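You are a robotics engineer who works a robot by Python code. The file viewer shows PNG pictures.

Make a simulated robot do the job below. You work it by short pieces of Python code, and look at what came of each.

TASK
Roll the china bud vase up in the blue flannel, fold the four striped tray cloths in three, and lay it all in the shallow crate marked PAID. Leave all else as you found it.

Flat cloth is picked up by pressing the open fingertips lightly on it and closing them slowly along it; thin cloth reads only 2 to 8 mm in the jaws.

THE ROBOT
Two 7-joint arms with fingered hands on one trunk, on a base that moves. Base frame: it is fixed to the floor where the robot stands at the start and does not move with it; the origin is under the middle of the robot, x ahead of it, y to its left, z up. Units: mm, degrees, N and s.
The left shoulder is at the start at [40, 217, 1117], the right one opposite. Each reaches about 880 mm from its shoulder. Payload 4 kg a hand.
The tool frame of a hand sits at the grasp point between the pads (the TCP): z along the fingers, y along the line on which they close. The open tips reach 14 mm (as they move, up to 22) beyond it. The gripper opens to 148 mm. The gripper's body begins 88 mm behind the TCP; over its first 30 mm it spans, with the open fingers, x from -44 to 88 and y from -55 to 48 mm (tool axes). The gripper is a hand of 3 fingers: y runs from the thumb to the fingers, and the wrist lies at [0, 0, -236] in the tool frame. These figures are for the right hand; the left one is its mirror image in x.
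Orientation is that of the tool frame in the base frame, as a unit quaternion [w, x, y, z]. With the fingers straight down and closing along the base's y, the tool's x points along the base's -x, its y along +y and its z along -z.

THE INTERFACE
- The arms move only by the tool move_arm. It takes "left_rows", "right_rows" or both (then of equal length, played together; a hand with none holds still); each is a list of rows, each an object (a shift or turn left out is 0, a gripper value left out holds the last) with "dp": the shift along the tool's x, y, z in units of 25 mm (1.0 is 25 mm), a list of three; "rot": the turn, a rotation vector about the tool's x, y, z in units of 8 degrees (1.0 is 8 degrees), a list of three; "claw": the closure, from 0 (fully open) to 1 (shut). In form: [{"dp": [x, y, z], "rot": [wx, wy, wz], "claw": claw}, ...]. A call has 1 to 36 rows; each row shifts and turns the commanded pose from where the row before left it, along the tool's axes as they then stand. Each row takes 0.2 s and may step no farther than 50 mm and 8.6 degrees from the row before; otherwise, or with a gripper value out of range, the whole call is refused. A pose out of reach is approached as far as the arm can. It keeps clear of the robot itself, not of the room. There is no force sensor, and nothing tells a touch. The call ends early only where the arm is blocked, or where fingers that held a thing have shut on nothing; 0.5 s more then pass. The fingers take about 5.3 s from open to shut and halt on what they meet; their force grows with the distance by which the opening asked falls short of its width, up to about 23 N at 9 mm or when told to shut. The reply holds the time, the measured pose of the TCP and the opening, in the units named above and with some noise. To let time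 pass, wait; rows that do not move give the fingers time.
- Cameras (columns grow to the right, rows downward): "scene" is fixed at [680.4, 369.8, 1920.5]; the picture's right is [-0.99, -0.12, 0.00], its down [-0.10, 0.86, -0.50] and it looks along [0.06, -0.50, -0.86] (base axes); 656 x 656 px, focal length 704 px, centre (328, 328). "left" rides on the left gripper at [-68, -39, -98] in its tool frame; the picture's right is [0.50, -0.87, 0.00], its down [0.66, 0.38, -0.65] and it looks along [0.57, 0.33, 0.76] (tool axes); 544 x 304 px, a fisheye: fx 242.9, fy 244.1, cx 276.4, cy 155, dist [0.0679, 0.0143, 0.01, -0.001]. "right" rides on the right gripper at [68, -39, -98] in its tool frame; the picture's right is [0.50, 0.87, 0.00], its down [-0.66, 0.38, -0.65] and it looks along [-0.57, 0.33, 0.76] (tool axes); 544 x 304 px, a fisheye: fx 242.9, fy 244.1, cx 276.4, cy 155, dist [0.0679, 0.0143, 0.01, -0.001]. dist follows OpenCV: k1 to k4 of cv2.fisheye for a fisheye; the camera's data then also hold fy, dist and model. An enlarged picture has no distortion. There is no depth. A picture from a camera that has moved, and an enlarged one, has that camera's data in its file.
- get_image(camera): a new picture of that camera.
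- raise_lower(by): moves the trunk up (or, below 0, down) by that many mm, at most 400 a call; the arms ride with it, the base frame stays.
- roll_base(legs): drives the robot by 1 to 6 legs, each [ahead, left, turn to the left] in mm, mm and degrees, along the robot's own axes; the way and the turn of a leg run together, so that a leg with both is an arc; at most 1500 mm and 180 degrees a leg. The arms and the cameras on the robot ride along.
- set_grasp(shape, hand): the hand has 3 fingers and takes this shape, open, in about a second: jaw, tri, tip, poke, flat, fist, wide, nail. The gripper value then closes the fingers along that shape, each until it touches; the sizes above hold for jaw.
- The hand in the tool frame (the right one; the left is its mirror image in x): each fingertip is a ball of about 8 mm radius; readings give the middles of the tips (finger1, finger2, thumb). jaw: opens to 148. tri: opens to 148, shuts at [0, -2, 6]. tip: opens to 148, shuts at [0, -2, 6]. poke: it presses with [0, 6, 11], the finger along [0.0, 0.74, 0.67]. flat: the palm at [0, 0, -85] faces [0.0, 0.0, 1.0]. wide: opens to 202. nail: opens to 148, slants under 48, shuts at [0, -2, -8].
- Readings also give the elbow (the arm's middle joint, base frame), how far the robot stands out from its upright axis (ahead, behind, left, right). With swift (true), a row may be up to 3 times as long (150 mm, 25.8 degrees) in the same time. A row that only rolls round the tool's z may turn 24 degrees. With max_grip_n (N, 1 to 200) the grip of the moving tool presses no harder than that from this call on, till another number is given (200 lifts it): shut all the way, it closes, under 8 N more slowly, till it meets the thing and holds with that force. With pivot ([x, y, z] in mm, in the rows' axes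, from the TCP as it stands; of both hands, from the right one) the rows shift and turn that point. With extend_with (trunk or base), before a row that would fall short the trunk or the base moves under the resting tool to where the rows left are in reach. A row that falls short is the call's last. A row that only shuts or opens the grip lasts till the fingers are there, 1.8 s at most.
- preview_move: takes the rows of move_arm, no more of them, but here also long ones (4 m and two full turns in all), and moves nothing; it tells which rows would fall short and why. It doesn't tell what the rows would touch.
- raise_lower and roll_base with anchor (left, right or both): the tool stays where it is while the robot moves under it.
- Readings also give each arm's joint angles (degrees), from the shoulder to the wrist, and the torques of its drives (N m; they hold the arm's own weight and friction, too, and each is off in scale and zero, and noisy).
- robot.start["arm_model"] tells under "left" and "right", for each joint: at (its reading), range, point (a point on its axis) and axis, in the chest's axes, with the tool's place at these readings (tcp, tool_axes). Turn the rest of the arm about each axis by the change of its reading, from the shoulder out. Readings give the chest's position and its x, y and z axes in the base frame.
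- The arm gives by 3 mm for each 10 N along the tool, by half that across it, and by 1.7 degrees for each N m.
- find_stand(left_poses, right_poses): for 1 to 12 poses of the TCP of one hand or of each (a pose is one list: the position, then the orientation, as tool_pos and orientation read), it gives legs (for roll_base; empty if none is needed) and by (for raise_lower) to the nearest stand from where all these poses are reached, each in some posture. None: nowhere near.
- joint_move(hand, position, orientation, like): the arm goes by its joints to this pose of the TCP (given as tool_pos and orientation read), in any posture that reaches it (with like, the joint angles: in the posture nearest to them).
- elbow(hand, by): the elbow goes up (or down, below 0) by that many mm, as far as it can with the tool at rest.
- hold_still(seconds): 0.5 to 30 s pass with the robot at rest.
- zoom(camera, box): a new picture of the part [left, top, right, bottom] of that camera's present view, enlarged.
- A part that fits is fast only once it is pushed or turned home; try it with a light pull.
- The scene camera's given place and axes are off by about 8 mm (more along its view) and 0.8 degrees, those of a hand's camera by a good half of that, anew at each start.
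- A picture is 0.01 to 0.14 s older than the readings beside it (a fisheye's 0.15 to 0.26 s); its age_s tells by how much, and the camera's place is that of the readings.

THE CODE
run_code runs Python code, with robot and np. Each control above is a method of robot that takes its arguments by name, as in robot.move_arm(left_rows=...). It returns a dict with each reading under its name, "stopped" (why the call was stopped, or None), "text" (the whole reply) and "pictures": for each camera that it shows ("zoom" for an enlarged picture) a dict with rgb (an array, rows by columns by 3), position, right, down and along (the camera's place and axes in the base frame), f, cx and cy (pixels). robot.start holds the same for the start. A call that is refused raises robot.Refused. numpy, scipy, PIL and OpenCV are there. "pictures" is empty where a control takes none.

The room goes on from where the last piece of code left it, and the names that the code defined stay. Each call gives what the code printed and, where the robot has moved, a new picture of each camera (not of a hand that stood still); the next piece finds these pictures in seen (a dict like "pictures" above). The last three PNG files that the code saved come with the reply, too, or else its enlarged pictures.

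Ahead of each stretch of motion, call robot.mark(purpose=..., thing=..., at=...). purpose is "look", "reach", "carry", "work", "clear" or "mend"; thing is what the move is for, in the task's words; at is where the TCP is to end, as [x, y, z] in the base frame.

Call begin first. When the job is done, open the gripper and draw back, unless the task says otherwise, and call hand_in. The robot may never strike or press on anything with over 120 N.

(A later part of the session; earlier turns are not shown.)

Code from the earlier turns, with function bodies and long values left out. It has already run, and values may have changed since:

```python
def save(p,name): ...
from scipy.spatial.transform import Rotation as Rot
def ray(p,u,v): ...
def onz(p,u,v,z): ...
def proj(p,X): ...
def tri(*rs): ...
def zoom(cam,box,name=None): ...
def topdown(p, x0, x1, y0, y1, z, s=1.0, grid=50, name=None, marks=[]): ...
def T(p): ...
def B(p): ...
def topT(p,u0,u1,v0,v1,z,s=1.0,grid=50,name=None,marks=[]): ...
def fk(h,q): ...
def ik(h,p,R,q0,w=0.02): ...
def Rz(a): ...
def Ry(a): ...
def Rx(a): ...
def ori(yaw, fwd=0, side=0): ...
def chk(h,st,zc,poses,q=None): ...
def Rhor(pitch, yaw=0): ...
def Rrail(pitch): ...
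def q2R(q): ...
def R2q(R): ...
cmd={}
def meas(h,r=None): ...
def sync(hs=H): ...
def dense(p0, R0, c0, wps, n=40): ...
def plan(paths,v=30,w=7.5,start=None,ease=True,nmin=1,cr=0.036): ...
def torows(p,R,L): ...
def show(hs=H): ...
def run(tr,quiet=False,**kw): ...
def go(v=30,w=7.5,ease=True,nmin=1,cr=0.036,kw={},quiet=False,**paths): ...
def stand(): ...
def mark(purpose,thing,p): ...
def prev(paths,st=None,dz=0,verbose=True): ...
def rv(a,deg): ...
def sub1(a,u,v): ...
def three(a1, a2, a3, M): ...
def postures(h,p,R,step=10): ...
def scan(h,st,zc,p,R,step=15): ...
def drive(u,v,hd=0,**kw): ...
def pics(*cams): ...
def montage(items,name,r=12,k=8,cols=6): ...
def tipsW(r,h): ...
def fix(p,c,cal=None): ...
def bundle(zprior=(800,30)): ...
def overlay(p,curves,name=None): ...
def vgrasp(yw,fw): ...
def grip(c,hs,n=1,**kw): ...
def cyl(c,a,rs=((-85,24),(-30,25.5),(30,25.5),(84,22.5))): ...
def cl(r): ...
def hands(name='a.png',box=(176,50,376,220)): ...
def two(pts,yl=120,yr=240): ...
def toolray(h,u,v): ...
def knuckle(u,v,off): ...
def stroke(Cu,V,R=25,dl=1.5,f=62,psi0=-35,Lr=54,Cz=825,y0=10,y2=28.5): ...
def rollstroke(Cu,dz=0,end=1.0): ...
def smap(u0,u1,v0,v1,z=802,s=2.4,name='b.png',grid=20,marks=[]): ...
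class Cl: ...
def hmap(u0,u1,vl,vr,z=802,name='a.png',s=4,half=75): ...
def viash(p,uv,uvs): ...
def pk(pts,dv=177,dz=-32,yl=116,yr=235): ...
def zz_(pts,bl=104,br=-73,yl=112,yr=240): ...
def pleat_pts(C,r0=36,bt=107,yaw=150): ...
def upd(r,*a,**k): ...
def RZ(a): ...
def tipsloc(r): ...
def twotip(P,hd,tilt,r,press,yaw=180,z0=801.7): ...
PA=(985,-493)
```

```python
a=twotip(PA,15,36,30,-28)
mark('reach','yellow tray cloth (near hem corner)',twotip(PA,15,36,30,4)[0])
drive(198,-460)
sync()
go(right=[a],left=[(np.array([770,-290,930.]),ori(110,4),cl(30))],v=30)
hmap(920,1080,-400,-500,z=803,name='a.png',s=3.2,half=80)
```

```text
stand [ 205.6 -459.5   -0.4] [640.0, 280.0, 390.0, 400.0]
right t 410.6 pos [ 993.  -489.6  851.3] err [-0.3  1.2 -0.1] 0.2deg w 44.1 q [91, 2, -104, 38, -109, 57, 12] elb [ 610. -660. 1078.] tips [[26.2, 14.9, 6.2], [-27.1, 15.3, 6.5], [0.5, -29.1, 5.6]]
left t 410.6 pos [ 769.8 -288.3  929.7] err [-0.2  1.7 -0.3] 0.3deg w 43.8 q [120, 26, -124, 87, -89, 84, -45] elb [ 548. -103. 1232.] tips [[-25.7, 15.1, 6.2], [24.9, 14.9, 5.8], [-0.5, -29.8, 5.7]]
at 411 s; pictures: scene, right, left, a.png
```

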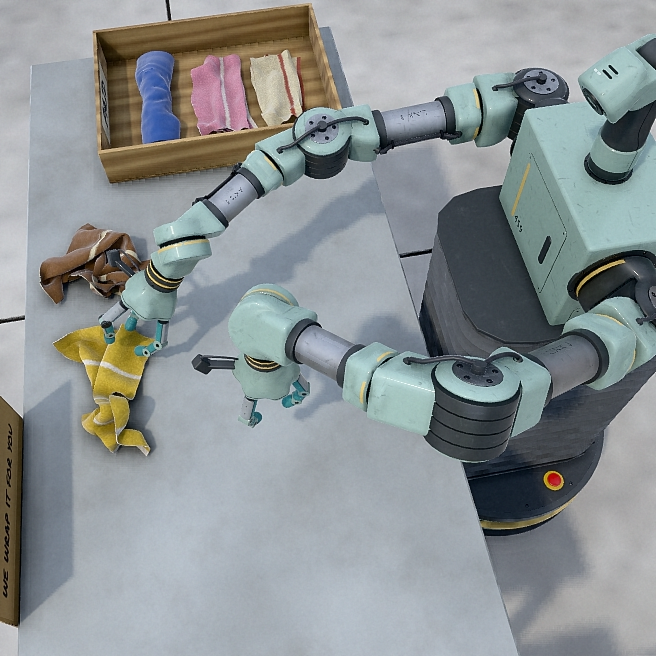

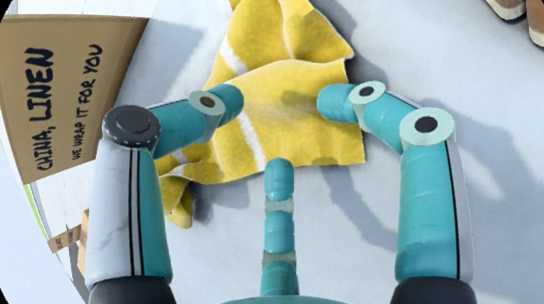

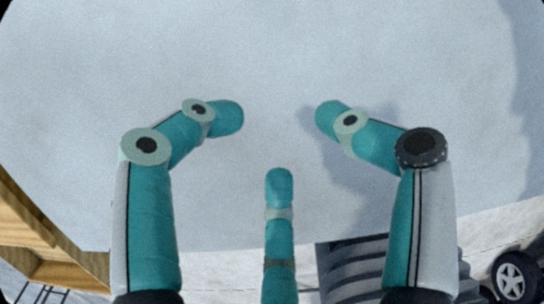

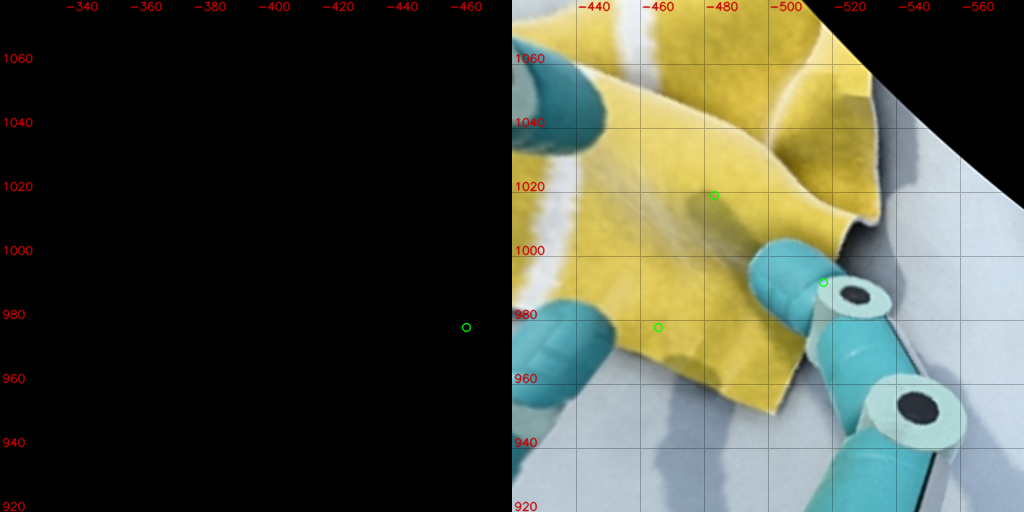

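```python
PA=(987,-489)
b=twotip(PA,15,36,30,5); c=twotip(PA,15,36,13,4.5)
go(right=[b],v=8)
go(right=[c],cr=0.03,ease=False)
zoom('right',(166,40,386,240),'z.png')
```

```text
right t 412.4 pos [ 995.1 -486.3  821.7] err [-0.2  0.5  3.3] 0.3deg w 43.0 q [88, 0, -104, 33, -109, 54, 10] elb [ 608. -646. 1056.] tips [[25.5, 12.9, 5.3], [-24.2, 12.6, 4.9], [0.5, -29.1, 5.6]]
right t 414.7 pos [ 988.4 -488.2  814.5] err [-0.3  0.3  0.6] 0.1deg w 12.2 q [88, 2, -105, 39, -111, 53, 15] elb [ 609. -660. 1057.] tips [[5.0, 2.5, 3.1], [-6.5, 3.7, 2.1], [0.2, -8.0, 3.1]]
at 415 s; pictures: scene, right, z.png
```

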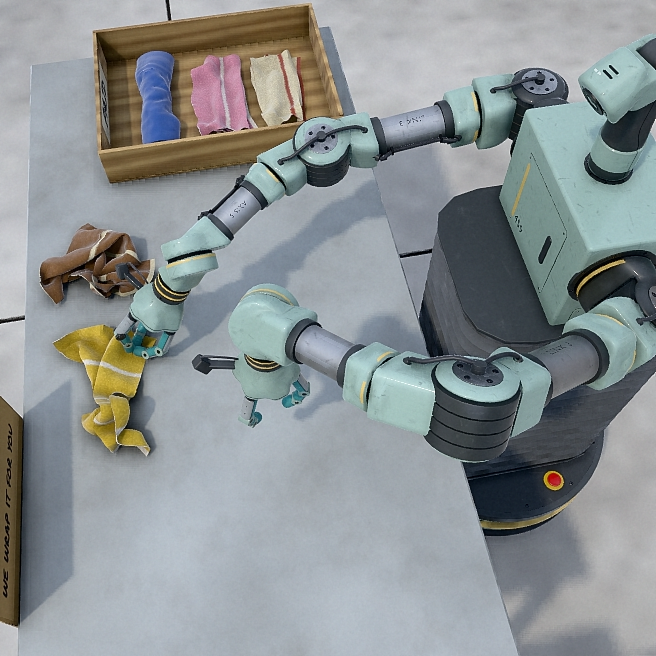

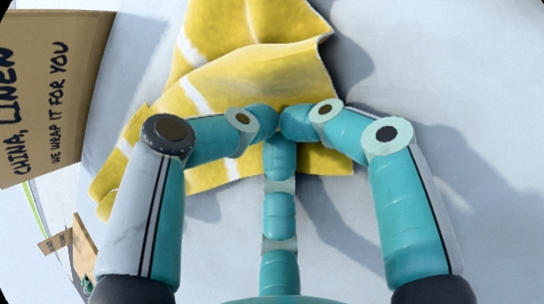

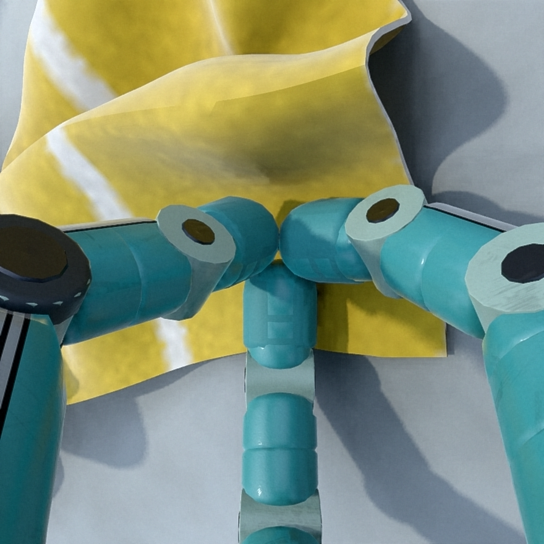

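```python
mark('work','yellow tray cloth (draw nearer)',np.array([660,-520,811.]))
p0=cmd['right'][0]
path=[(np.array([p0[0]-2,p0[1],811.3]),cmd['right'][1],None),
      (np.array([900,-497,811.]),RZ(15)@ori(180,30),None),
      (np.array([800,-507,810.7]),RZ(15)@ori(180,22),None)]
go(right=path,v=[3,14,18])
smap(700,1190,-640,-200,803,1.8,'m.png')
```

```text
right t 418.3 pos [ 800.3 -505.9  817.9] err [0.3 1.1 7.2] 0.7deg w 10.1 q [100, 19, -113, 94, -122, 69, 47] elb [ 594. -768. 1130.] tips [[11.9, 6.9, 5.7], [-11.5, 6.3, 6.2], [-0.1, -13.0, 5.9]]
at 418 s; pictures: scene, right, m.png
```

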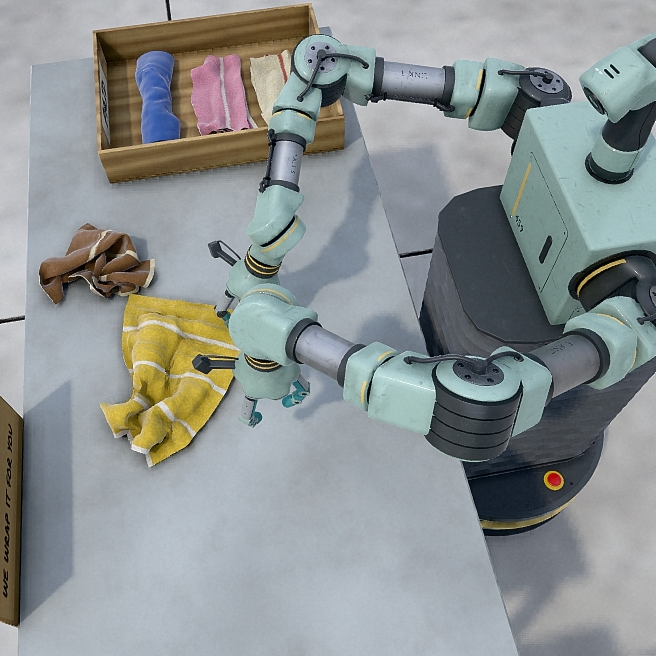

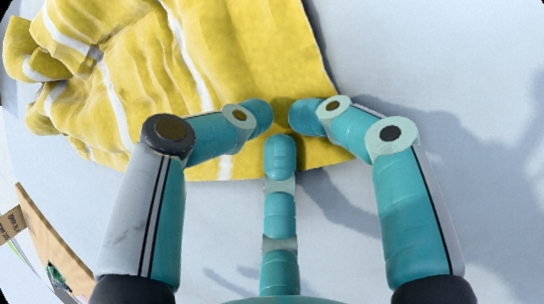

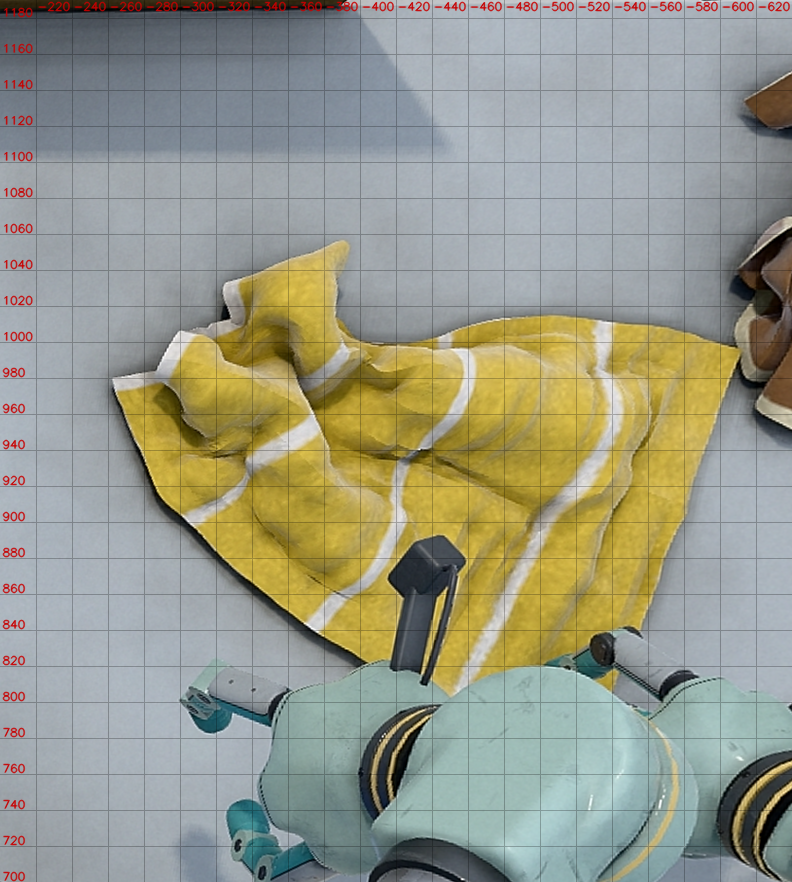

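```python
def onetip(P,R,r,press,z0=801.7):
    W=tipsloc(r)@R.T
    m=W[np.argmin(W[:,2])]
    return np.array([P[0],P[1],z0+8-press])-m,R,cl(r)
W=tipsloc(13)@cmd['right'][1].T; o=np.argsort(W[:,2])[:2]; A0=(cmd['right'][0]+W[o].mean(0))[:2]; print(A0)
M0=np.array([885,-345.]); d=np.linalg.norm(M0-A0); h0=np.degrees(np.arctan2(*(M0-A0)[::-1])); print(d,h0)
A1=np.array([655,-585.])
Lp=[];Rp=[]
for s in (0.25,0.5,0.75,1):
    th=48*s; Ac=A0+(A1-A0)*s
    Mc=Ac+d*np.array([np.cos(np.radians(h0+th)),np.sin(np.radians(h0+th))])
    Rp.append(twotip(Ac,15+th,22-16*s,13,3)); Lp.append(onetip(Mc,ori(115,16-4*s),30,3))
l0=onetip(M0,ori(115,16),30,-35); l1=onetip(M0,ori(115,16),30,3)
r1=twotip(A0,15,22,13,3)
t=prev({'left':[l0,l1]+Lp,'right':[r1,r1]+Rp})
if 'every' in t:
    mark('reach','yellow tray cloth (side edge)',l1[0])
    go(left=[l0,l1],right=[r1,r1],v=[25,9])
    mark('work','yellow tray cloth (draw nearer)',Lp[-1][0])
    go(left=Lp,right=Rp,v=20)
    smap(470,1000,-700,-100,803,1.6,'m.png')
```

```text
[ 796.3 -508. ]
185.52825056769936 61.456466337793216
every row is in reach
left t 421.3 pos [ 912.7 -346.3  822.5] err [0.6 1.3 1.8] 0.3deg w 43.8 q [99, 9, -122, 51, -93, 70, -44] elb [ 607. -210. 1121.] tips [[-25.7, 15.1, 6.2], [24.4, 13.9, 5.8], [-0.5, -29.8, 5.7]]
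right t 421.3 pos [ 797.9 -506.9  818.4] err [-2.1  0.1  3.7] 0.3deg w 10.5 q [100, 19, -113, 94, -122, 69, 47] elb [ 594. -768. 1131.] tips [[13.3, 6.6, 5.6], [-11.8, 7.8, 6.4], [-0.1, -13.0, 5.9]]
left t 425.3 pos [ 622.  -411.5  821.1] err [0.8 1.2 2.3] 0.3deg w 43.4 q [114, 14, -123, 123, -117, 69, 25] elb [ 582. -179. 1207.] tips [[-25.7, 15.1, 6.2], [24.4, 13.9, 5.8], [-0.5, -29.8, 5.7]]
right t 425.3 pos [ 656.  -579.3  816.3] err [-1.7  0.5  3. ] 0.3deg w 10.1 q [107, 32, -119, 115, -106, 71, -4] elb [ 558. -845. 1162.] tips [[11.2, 6.1, 6.0], [-10.5, 5.7, 6.3], [-0.1, -13.0, 5.9]]
at 425 s; pictures: scene, right, left, m.png
```

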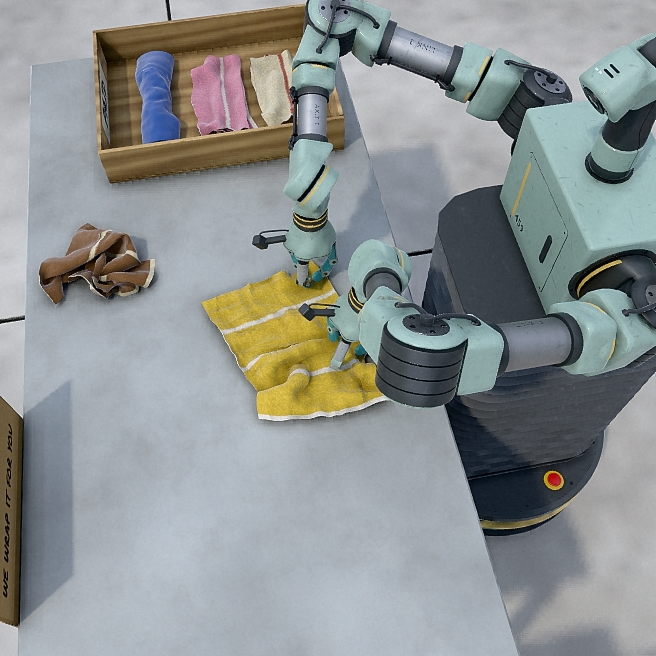

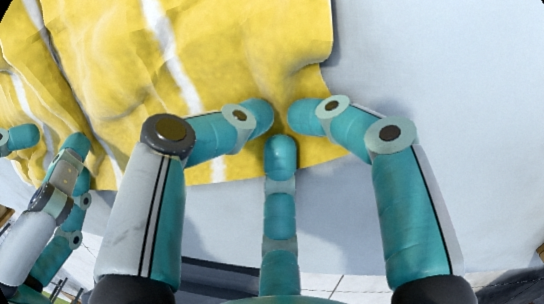

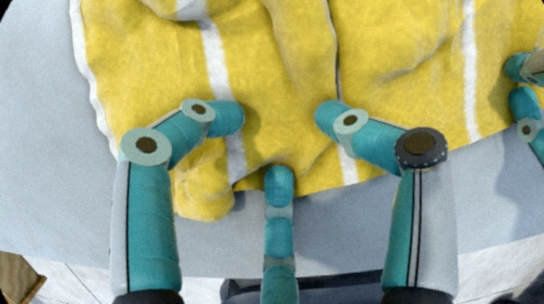

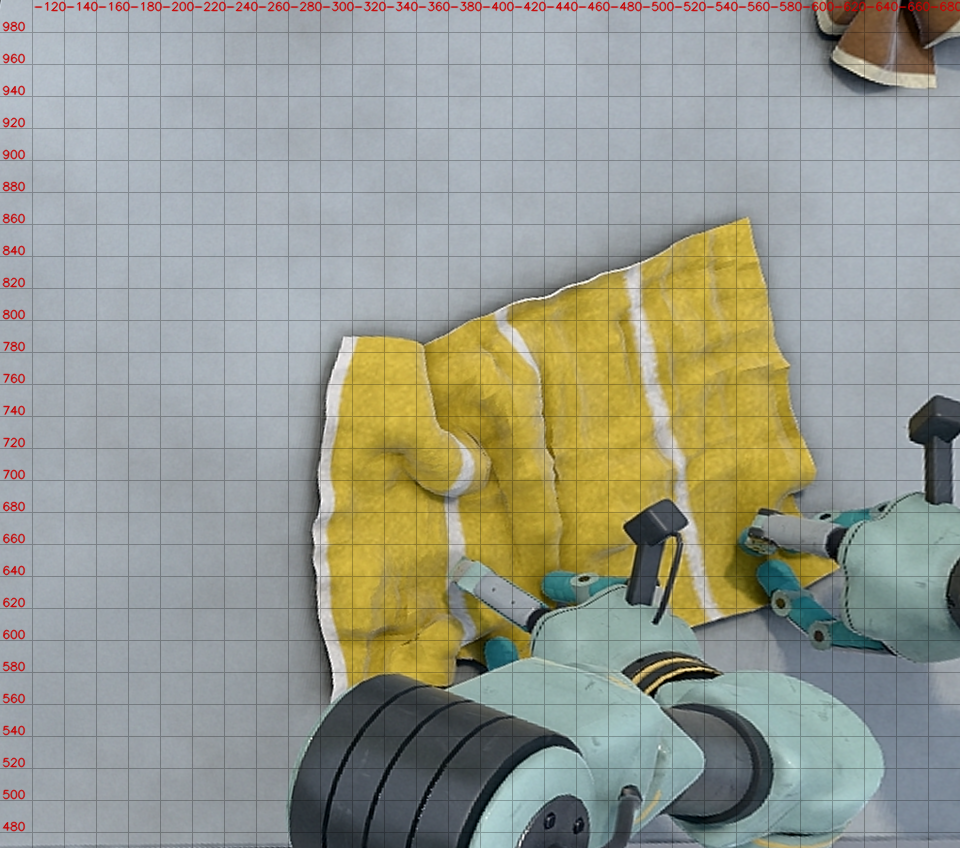

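```python
RL=ori(115,18); RR=ori(240,10)
Ap=np.array([643,-580.]); Dp=np.array([765,-329.])
lu=(cmd['left'][0]+[10,0,40],cmd['left'][1],None)
l0=onetip(Dp,RL,30,-35); l1=onetip(Dp,RL,30,2.5)
r1=onetip(Ap,RR,13,3.5)
D1=Ap+368*np.array([np.cos(np.radians(76)),np.sin(np.radians(76))])
l2=onetip(D1,RL,30,2.5)
t=prev({'left':[lu,l0,l1,l2],'right':[r1]*4})
if 'every' in t:
    mark('reach','yellow tray cloth (far striped corner)',l1[0])
    go(left=[lu,l0,l1],right=[r1]*3,v=[16,28,9])
    mark('work','yellow tray cloth (spread flat)',l2[0])
    go(left=[l2],v=12)
    smap(470,1000,-700,-100,803,1.6,'m.png')
```

```text
every row is in reach
left t 428.8 pos [ 791.7 -330.5  824. ] err [0.1 1.1 1.9] 0.3deg w 43.8 q [110, 22, -128, 96, -109, 62, -7] elb [ 577. -127. 1183.] tips [[-25.7, 15.1, 6.2], [24.4, 13.9, 5.8], [-0.5, -29.8, 5.7]]
right t 428.8 pos [ 653.  -579.7  817.8] err [-1.8  0.3  3.4] 0.2deg w 8.8 q [110, 28, -122, 121, -117, 73, 12] elb [ 563. -824. 1180.] tips [[11.3, 7.6, 5.6], [-10.5, 5.7, 6.3], [-0.1, -13.0, 5.9]]
left t 431.4 pos [ 759.4 -225.7  823.9] err [ 0.8 -0.2  1.8] 0.2deg w 44.1 q [111, 40, -127, 106, -117, 65, -14] elb [ 527.  -25. 1167.] tips [[-25.7, 15.1, 6.2], [25.9, 14.8, 5.2], [-0.5, -29.8, 5.7]]
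at 431 s; pictures: scene, right, left, m.png
```

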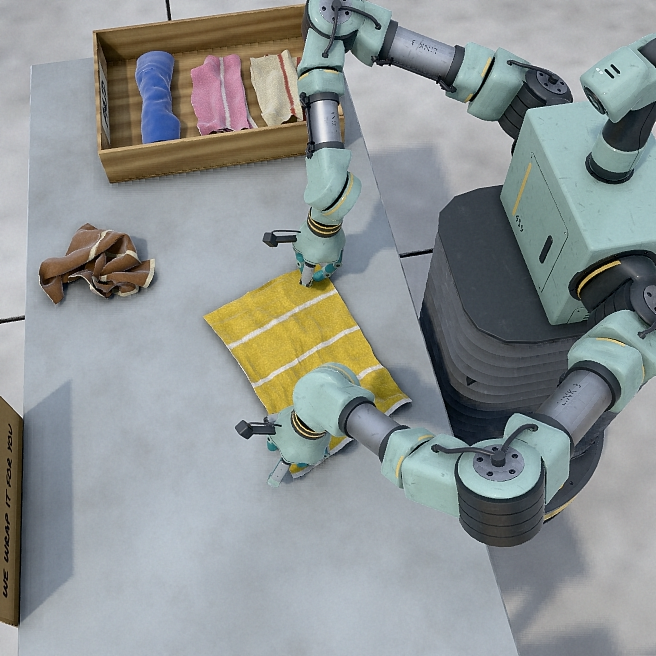

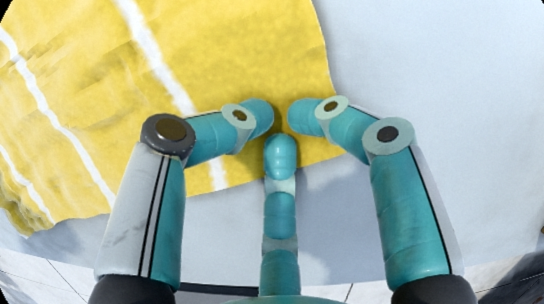

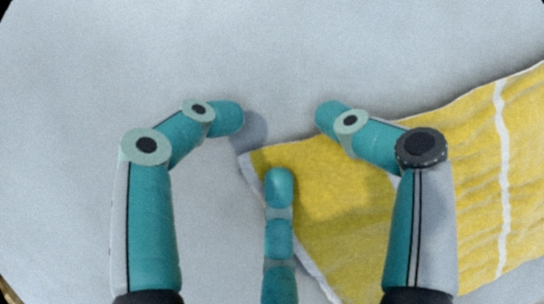

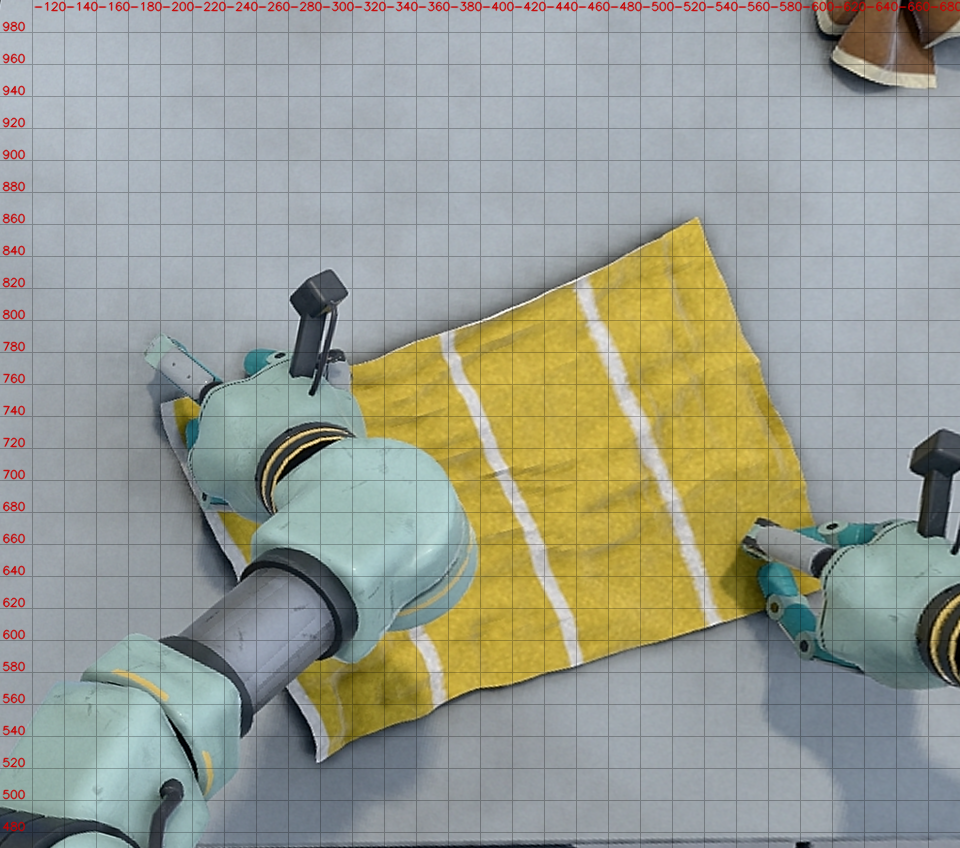

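```python
m0=(Ap+D1)/2; m1=np.array([741,-426.])
Lp=[];Rp=[]
for s in np.linspace(0,1,7)[1:]:
    hh=np.radians(76+71*s); m=m0+(m1-m0)*s; e=np.array([np.cos(hh),np.sin(hh)])*184
    Lp.append(onetip(m+e,ori(115+5*s,18-6*s),30,2.5)); Rp.append(onetip(m-e,ori(240,10+10*s),13,3))
t=prev({'left':Lp,'right':Rp})
if 'every' in t:
    mark('work','yellow tray cloth (turn square)',Lp[-1][0])
    go(left=Lp,right=Rp,v=15)
    smap(470,1000,-700,-100,803,1.6,'m.png')
```

```text
every row is in reach
left t 436.0 pos [ 615.7 -324.   821.5] err [0.9 1.8 2.2] 0.2deg w 44.1 q [108, 32, -118, 132, -126, 81, 18] elb [ 556.  -70. 1166.] tips [[-25.7, 15.1, 6.2], [25.9, 14.8, 5.2], [-0.5, -29.8, 5.7]]
right t 436.0 pos [ 903.2 -526.1  819.1] err [-2.3  0.1  2.3] 0.5deg w 9.4 q [98, 7, -118, 57, -103, 70, -28] elb [ 608. -693. 1117.] tips [[11.3, 7.6, 5.6], [-10.5, 6.8, 6.3], [-0.1, -13.0, 5.9]]
at 436 s; pictures: scene, right, left, m.png
```

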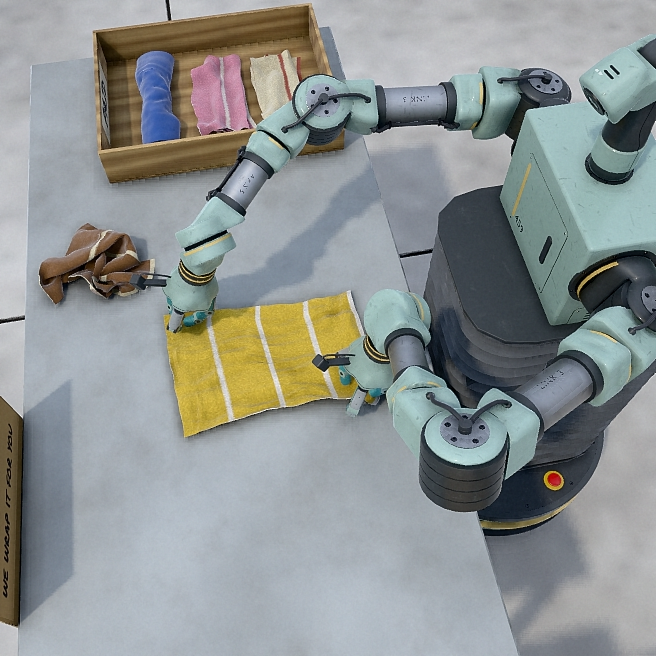

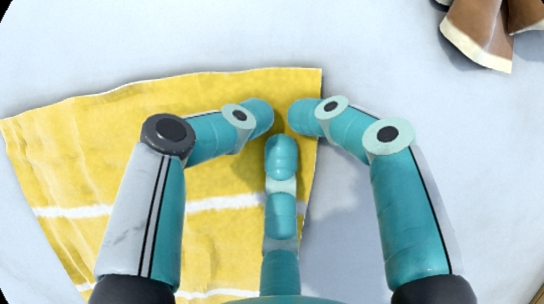

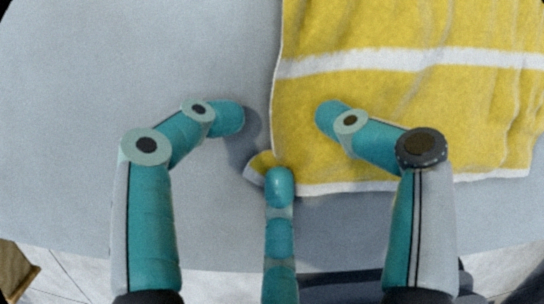

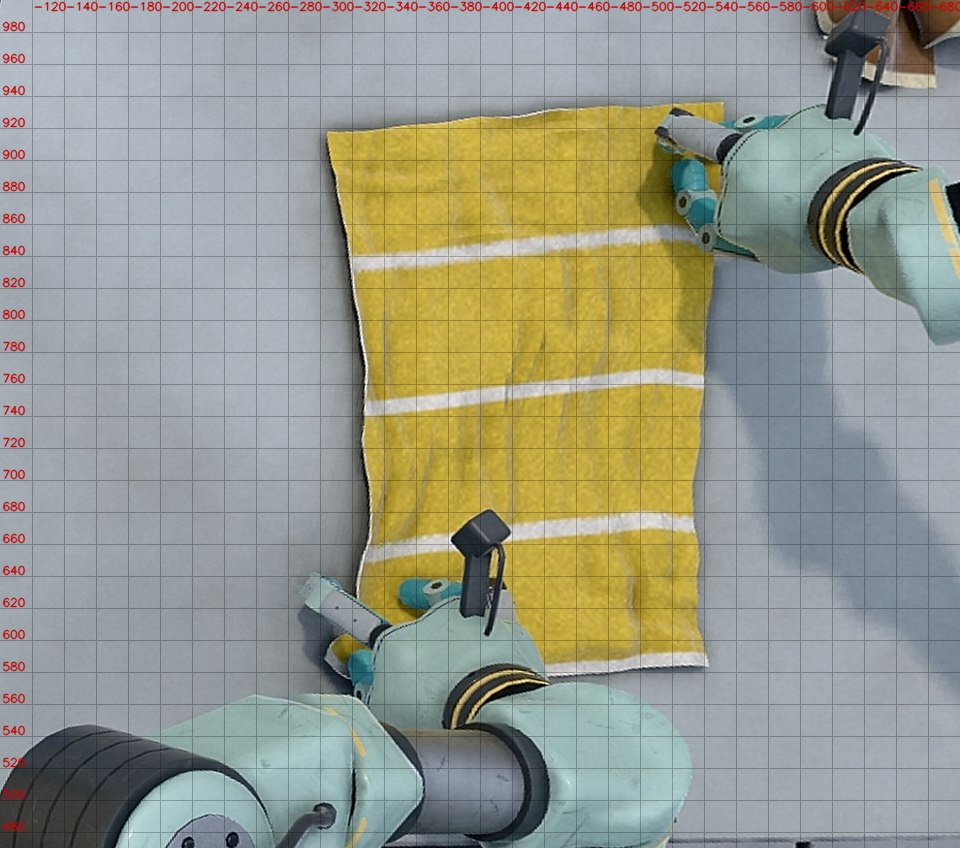

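```python
C=Cl((680,-432),3.0)
lu=(cmd['left'][0]+[8,0,25],cmd['left'][1],None); ru=(cmd['right'][0]+[-8,0,25],cmd['right'][1],None)
P=C.two([(0,86+18,845,150,0,36),(0,86+18,813,150,0,36)])
P['left']=[lu]+P['left'];P['right']=[ru]+P['right']
t=prev(P)
if 'every' in t:
    mark('reach','yellow tray cloth (side edges)',P['left'][-1][0])
    go(**P,v=[12,28,9],cr=0.04)
    P=C.two([(0,108+18,813,150,0,36)])
    mark('work','yellow tray cloth (spread flat)',P['left'][-1][0])
    go(**P,v=6)
    smap(520,1000,-650,-200,803,2,'m.png')
    hmap(560,780,-310,-555,z=802,name='a.png',s=3,half=75)
```

```text
every row is in reach
left t 439.6 pos [ 674.2 -327.3  815.2] err [-0.4  0.8  2.2] 0.2deg w 54.9 q [102, 30, -112, 108, -109, 85, 23] elb [ 569.  -81. 1138.] tips [[-31.3, 18.7, 6.8], [30.1, 16.8, 5.4], [-0.2, -36.2, 7.0]]
right t 439.6 pos [ 682.4 -535.4  815.8] err [-3.   0.5  2.8] 0.2deg w 55.3 q [106, 20, -117, 102, -102, 78, 21] elb [ 586. -776. 1161.] tips [[31.0, 17.7, 6.5], [-29.4, 18.0, 5.5], [-0.6, -36.0, 5.8]]
left t 441.4 pos [ 674.2 -307.7  815.7] err [ 0.8 -1.5  2.7] 0.5deg w 55.3 q [103, 33, -113, 108, -109, 84, 20] elb [ 559.  -63. 1138.] tips [[-29.5, 17.3, 6.6], [33.6, 15.9, 6.3], [-0.2, -36.2, 7.0]]
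right t 441.4 pos [ 684.7 -556.4  815.9] err [-1.9  1.4  2.9] 0.3deg w 56.0 q [106, 23, -118, 103, -102, 78, 19] elb [ 580. -795. 1161.] tips [[31.0, 17.7, 6.5], [-34.3, 17.2, 6.7], [-0.6, -36.0, 5.8]]
at 442 s; pictures: scene, right, left, m.png, a.png
```

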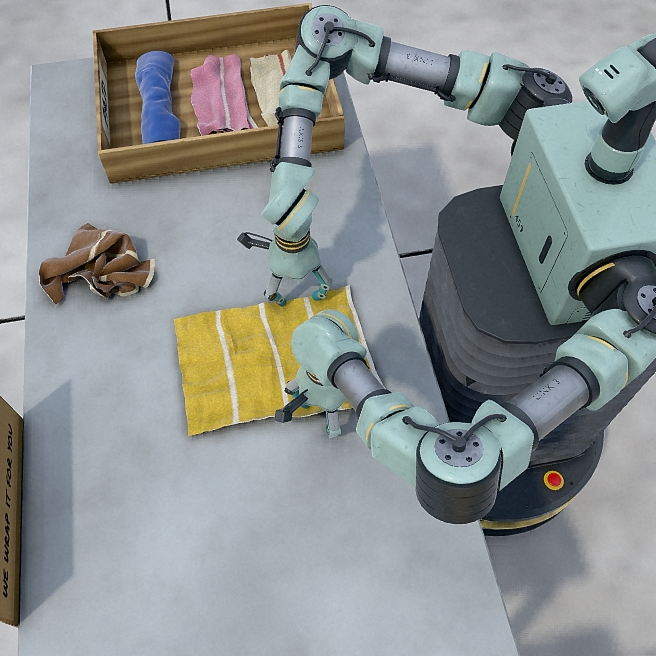

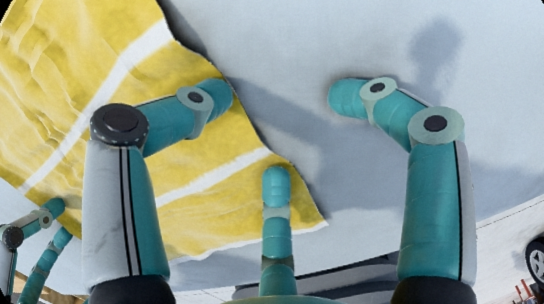

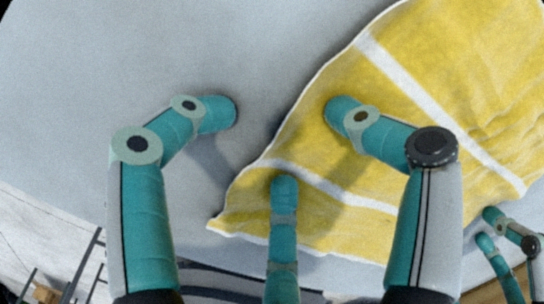

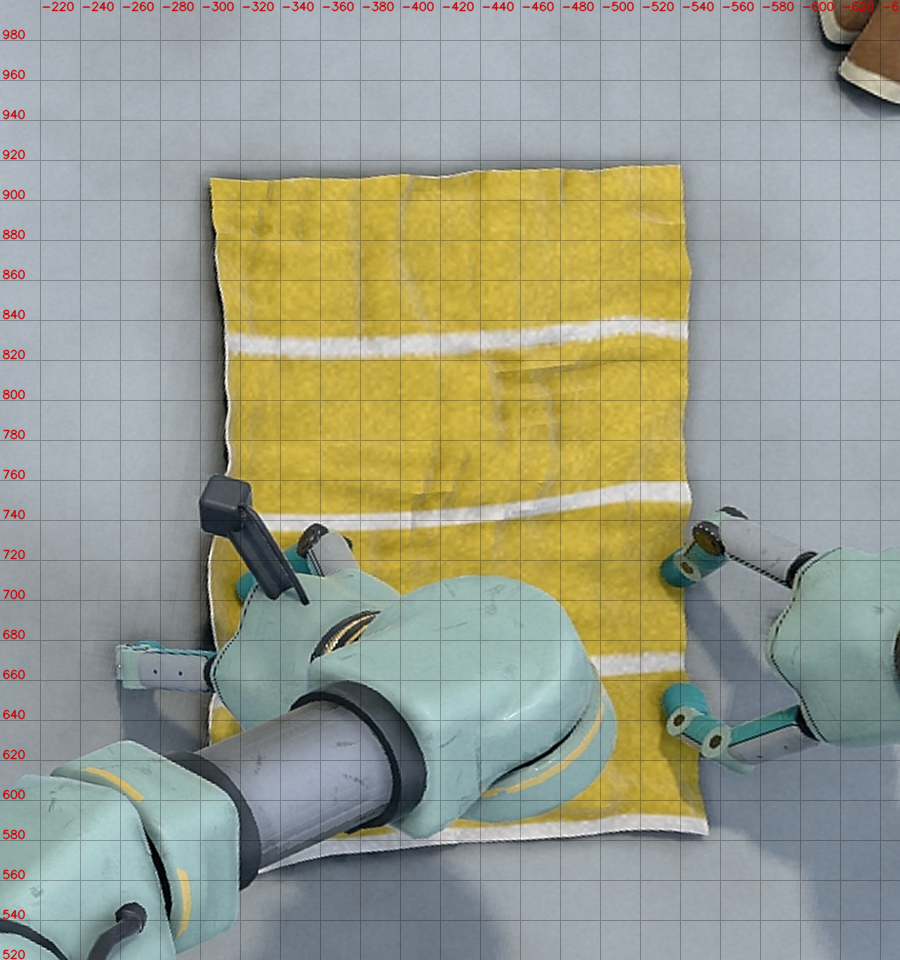

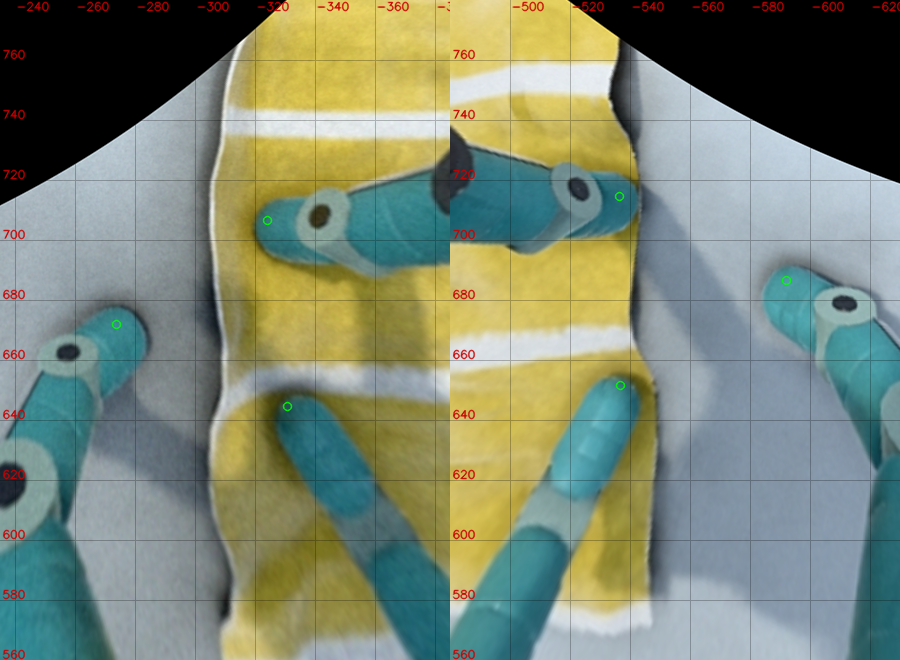

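```python
lu=(cmd['left'][0]+[4,0,20],cmd['left'][1],None); ru=(cmd['right'][0]+[4,0,20],cmd['right'][1],None)
C=Cl((803,-428.5),3.0); r0=38; bt=95
P=C.two([(-20,bt+r0/2,840,150,0,r0),(0,bt+r0/2,832,150,0,r0),(0,bt+r0/2,810.3,150,0,r0)])
P['left']=[lu]+P['left'];P['right']=[ru]+P['right']
t=prev(P)
if 'every' in t:
    mark('reach','yellow tray cloth',P['left'][-1][0])
    go(**P,v=[12,25,12,8])
    hmap(720,880,-310,-550,z=802,name='a.png',s=3,half=75)
```

```text
every row is in reach
left t 444.6 pos [ 797.6 -313.8  814.9] err [0.5 0.8 4.6] 0.2deg w 59.8 q [99, 22, -113, 73, -102, 88, -4] elb [ 592. -133. 1123.] tips [[-33.4, 19.0, 5.9], [32.3, 19.3, 5.5], [-0.4, -37.4, 5.8]]
right t 444.6 pos [ 807.1 -542.2  815.6] err [-1.8  0.1  5.3] 0.2deg w 59.5 q [101, 12, -118, 66, -94, 85, -9] elb [ 603. -722. 1132.] tips [[32.8, 19.6, 6.9], [-32.3, 18.2, 5.8], [-0.2, -37.7, 5.8]]
at 445 s; pictures: scene, right, left, a.png
```

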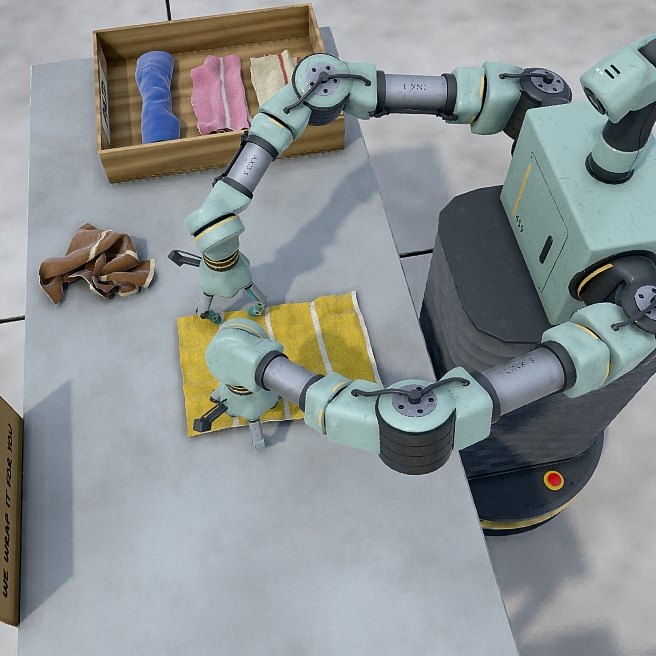

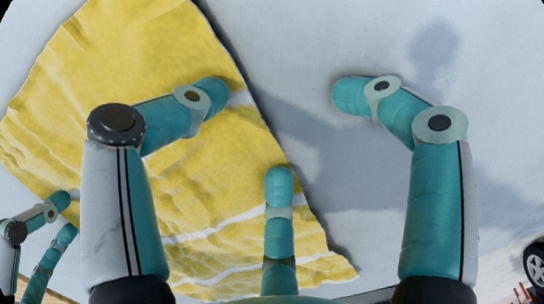

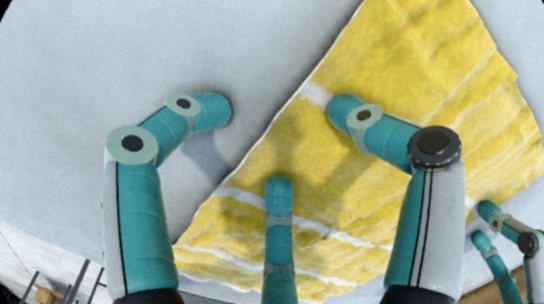

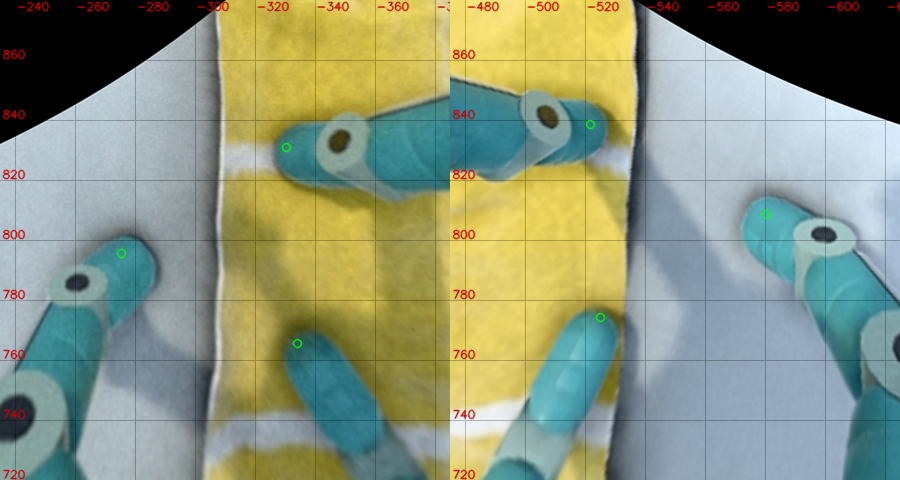

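```python
smap(520,1000,-650,-200,803,2,'m.png')
```

```text
at 445 s; pictures: m.png
```

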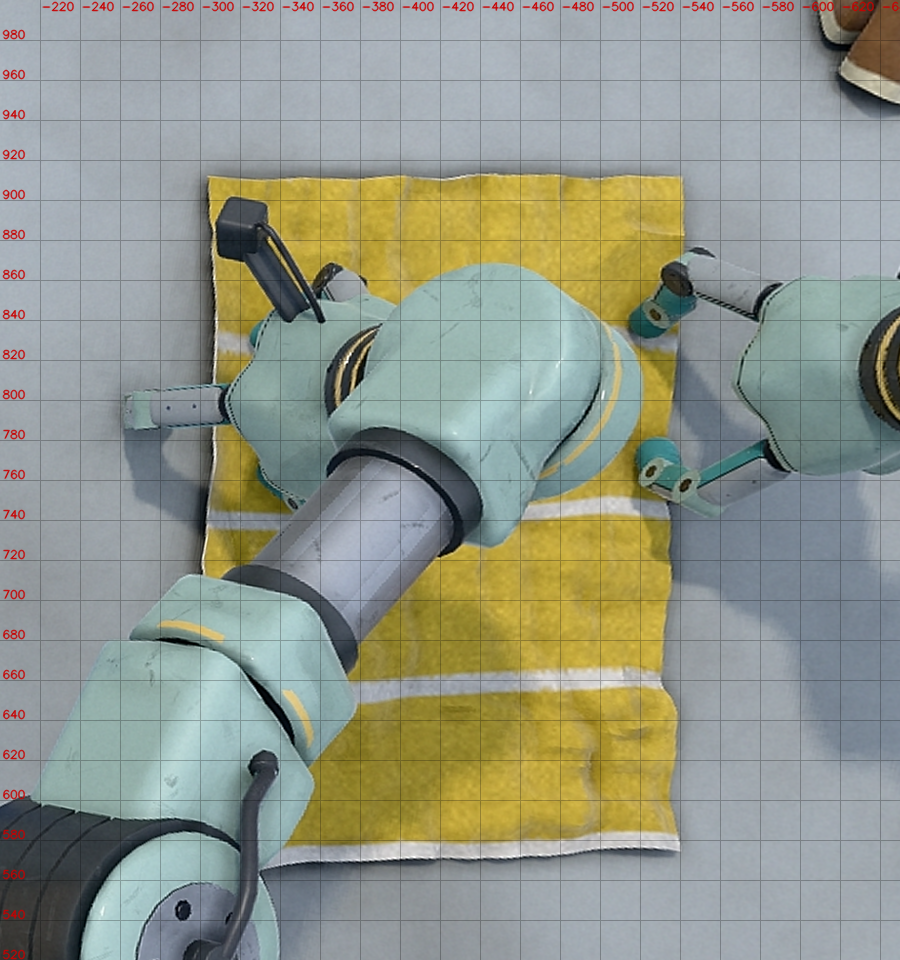

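```python
C=Cl((800,-424.5),1.5); bt=91
P=C.two([(0,bt+r0/2,810.3,150,0,r0)])
rr=P['right'][0]
go(right=[(cmd['right'][0]+[-1,2,14],None,None),(rr[0]+[1,-2,14],rr[1],None),rr],v=8)
sv=cmd['left'][0].copy(); print(sv,P['left'][0][0])
a1=-(r0-15)*0.866
P=C.two([(a1,bt+7.5,811,150,0,15)])
go(**P,cr=0.03,ease=False)
hands('h.png',box=(146,30,406,250))
```

```text
right t 446.4 pos [ 800.6 -533.8  815.7] err [-2.3  0.7  5.4] 0.3deg w 59.1 q [101, 11, -118, 67, -94, 85, -6] elb [ 604. -720. 1132.] tips [[32.8, 19.6, 6.9], [-32.0, 19.5, 5.7], [-0.2, -37.7, 5.8]]
[ 797.  -314.7  810.3] [ 797.1 -314.5  810.3]
left t 449.3 pos [ 778.2 -325.2  811.9] err [0.7 1.3 0.9] 0.5deg w 20.6 q [100, 23, -113, 80, -103, 86, 0] elb [ 590. -126. 1125.] tips [[-6.3, -0.2, 2.0], [6.9, 0.3, 2.0], [-0.4, -15.2, 2.4]]
right t 449.3 pos [ 781.3 -523.1  813. ] err [-1.3  0.4  2. ] 0.1deg w 19.6 q [102, 12, -117, 74, -95, 83, 0] elb [ 602. -725. 1138.] tips [[6.9, 2.7, 1.4], [-7.9, 2.5, 1.1], [-0.7, -10.0, 2.6]]
at 449 s; pictures: scene, right, left, h.png
```

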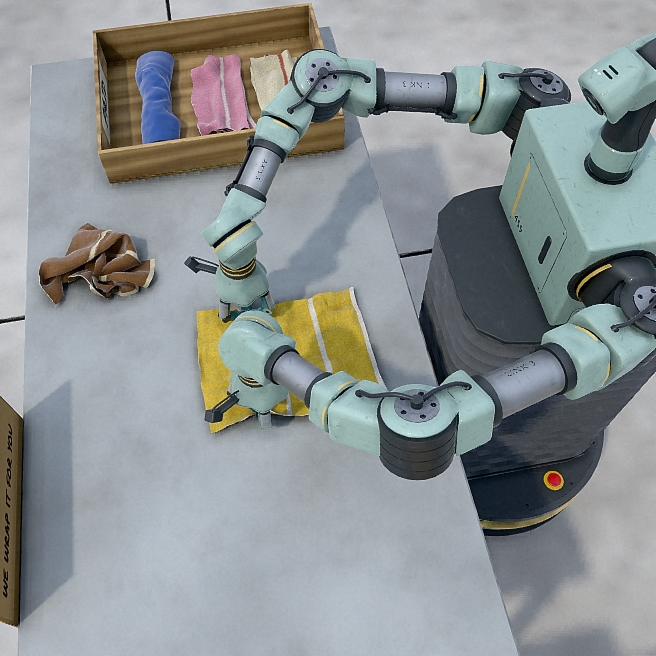

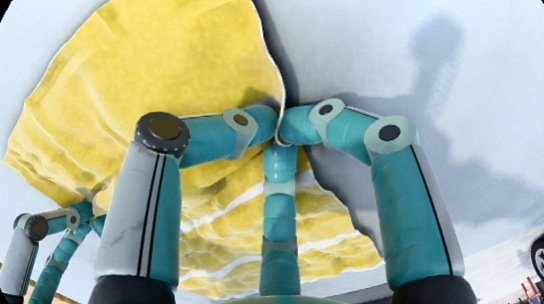

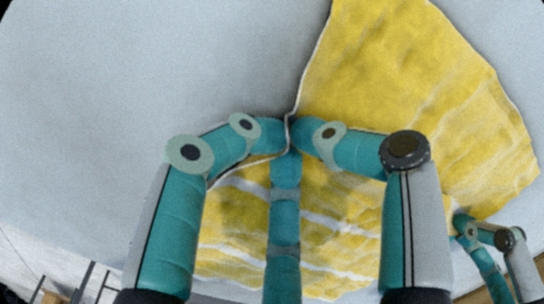

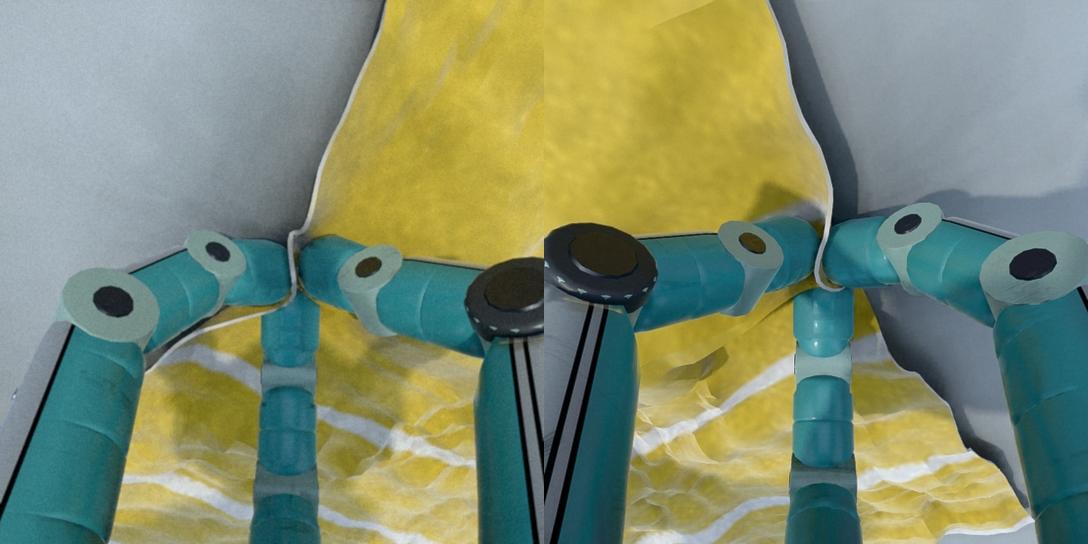

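```python
P=C.two([(-21,bt+7,813,150,0,None)])
for h in P: P[h]=[(p,R,1) for p,R,c in P[h]]
go(**P,cr=0.04,ease=False)
P=C.two([(-36,bt+9,842,150,2,None),(-70,bt+13,860,150,5,None),(-120,bt+15,868,150,9,None),(-165,bt+15,860,150,12,None)])
mark('work','yellow tray cloth (fold in three)',C.p(-216,bt+15,824))
go(**P,v=[10,14,14,14])
smap(520,860,-620,-230,803,2.5,'m.png')
hands('h.png',box=(96,10,456,300))
```

```text
left t 451.2 pos [ 777.1 -325.5  813.2] err [0.7 1.5 0.2] 0.4deg w 17.8 q [100, 23, -113, 80, -103, 87, 0] elb [ 589. -125. 1126.] tips [[-5.5, -1.0, 3.8], [6.5, -1.9, 3.0], [-0.4, -15.2, 2.4]]
right t 451.2 pos [ 781.6 -522.   814.4] err [-0.   1.   1.4] 0.2deg w 16.1 q [102, 12, -117, 73, -95, 83, 0] elb [ 602. -724. 1138.] tips [[6.9, 2.7, 1.4], [-6.5, 3.6, 1.9], [-0.1, -9.7, 3.2]]
left t 455.7 pos [ 631.8 -322.3  860.2] err [-0.4  0.6  0.2] 0.3deg w 14.7 q [110, 34, -112, 128, -121, 86, 40] elb [ 548.  -60. 1178.] tips [[-5.7, 0.2, 3.5], [6.4, -1.4, 3.8], [0.1, -14.1, 3.0]]
right t 455.7 pos [ 637.5 -533.7  860.4] err [-0.3  1.1  0.4] 0.2deg w 16.1 q [114, 22, -117, 123, -115, 77, 45] elb [ 567. -789. 1208.] tips [[6.9, 2.7, 1.4], [-6.5, 3.6, 1.9], [-0.1, -9.7, 3.2]]
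at 456 s; pictures: scene, right, left, m.png, h.png
```

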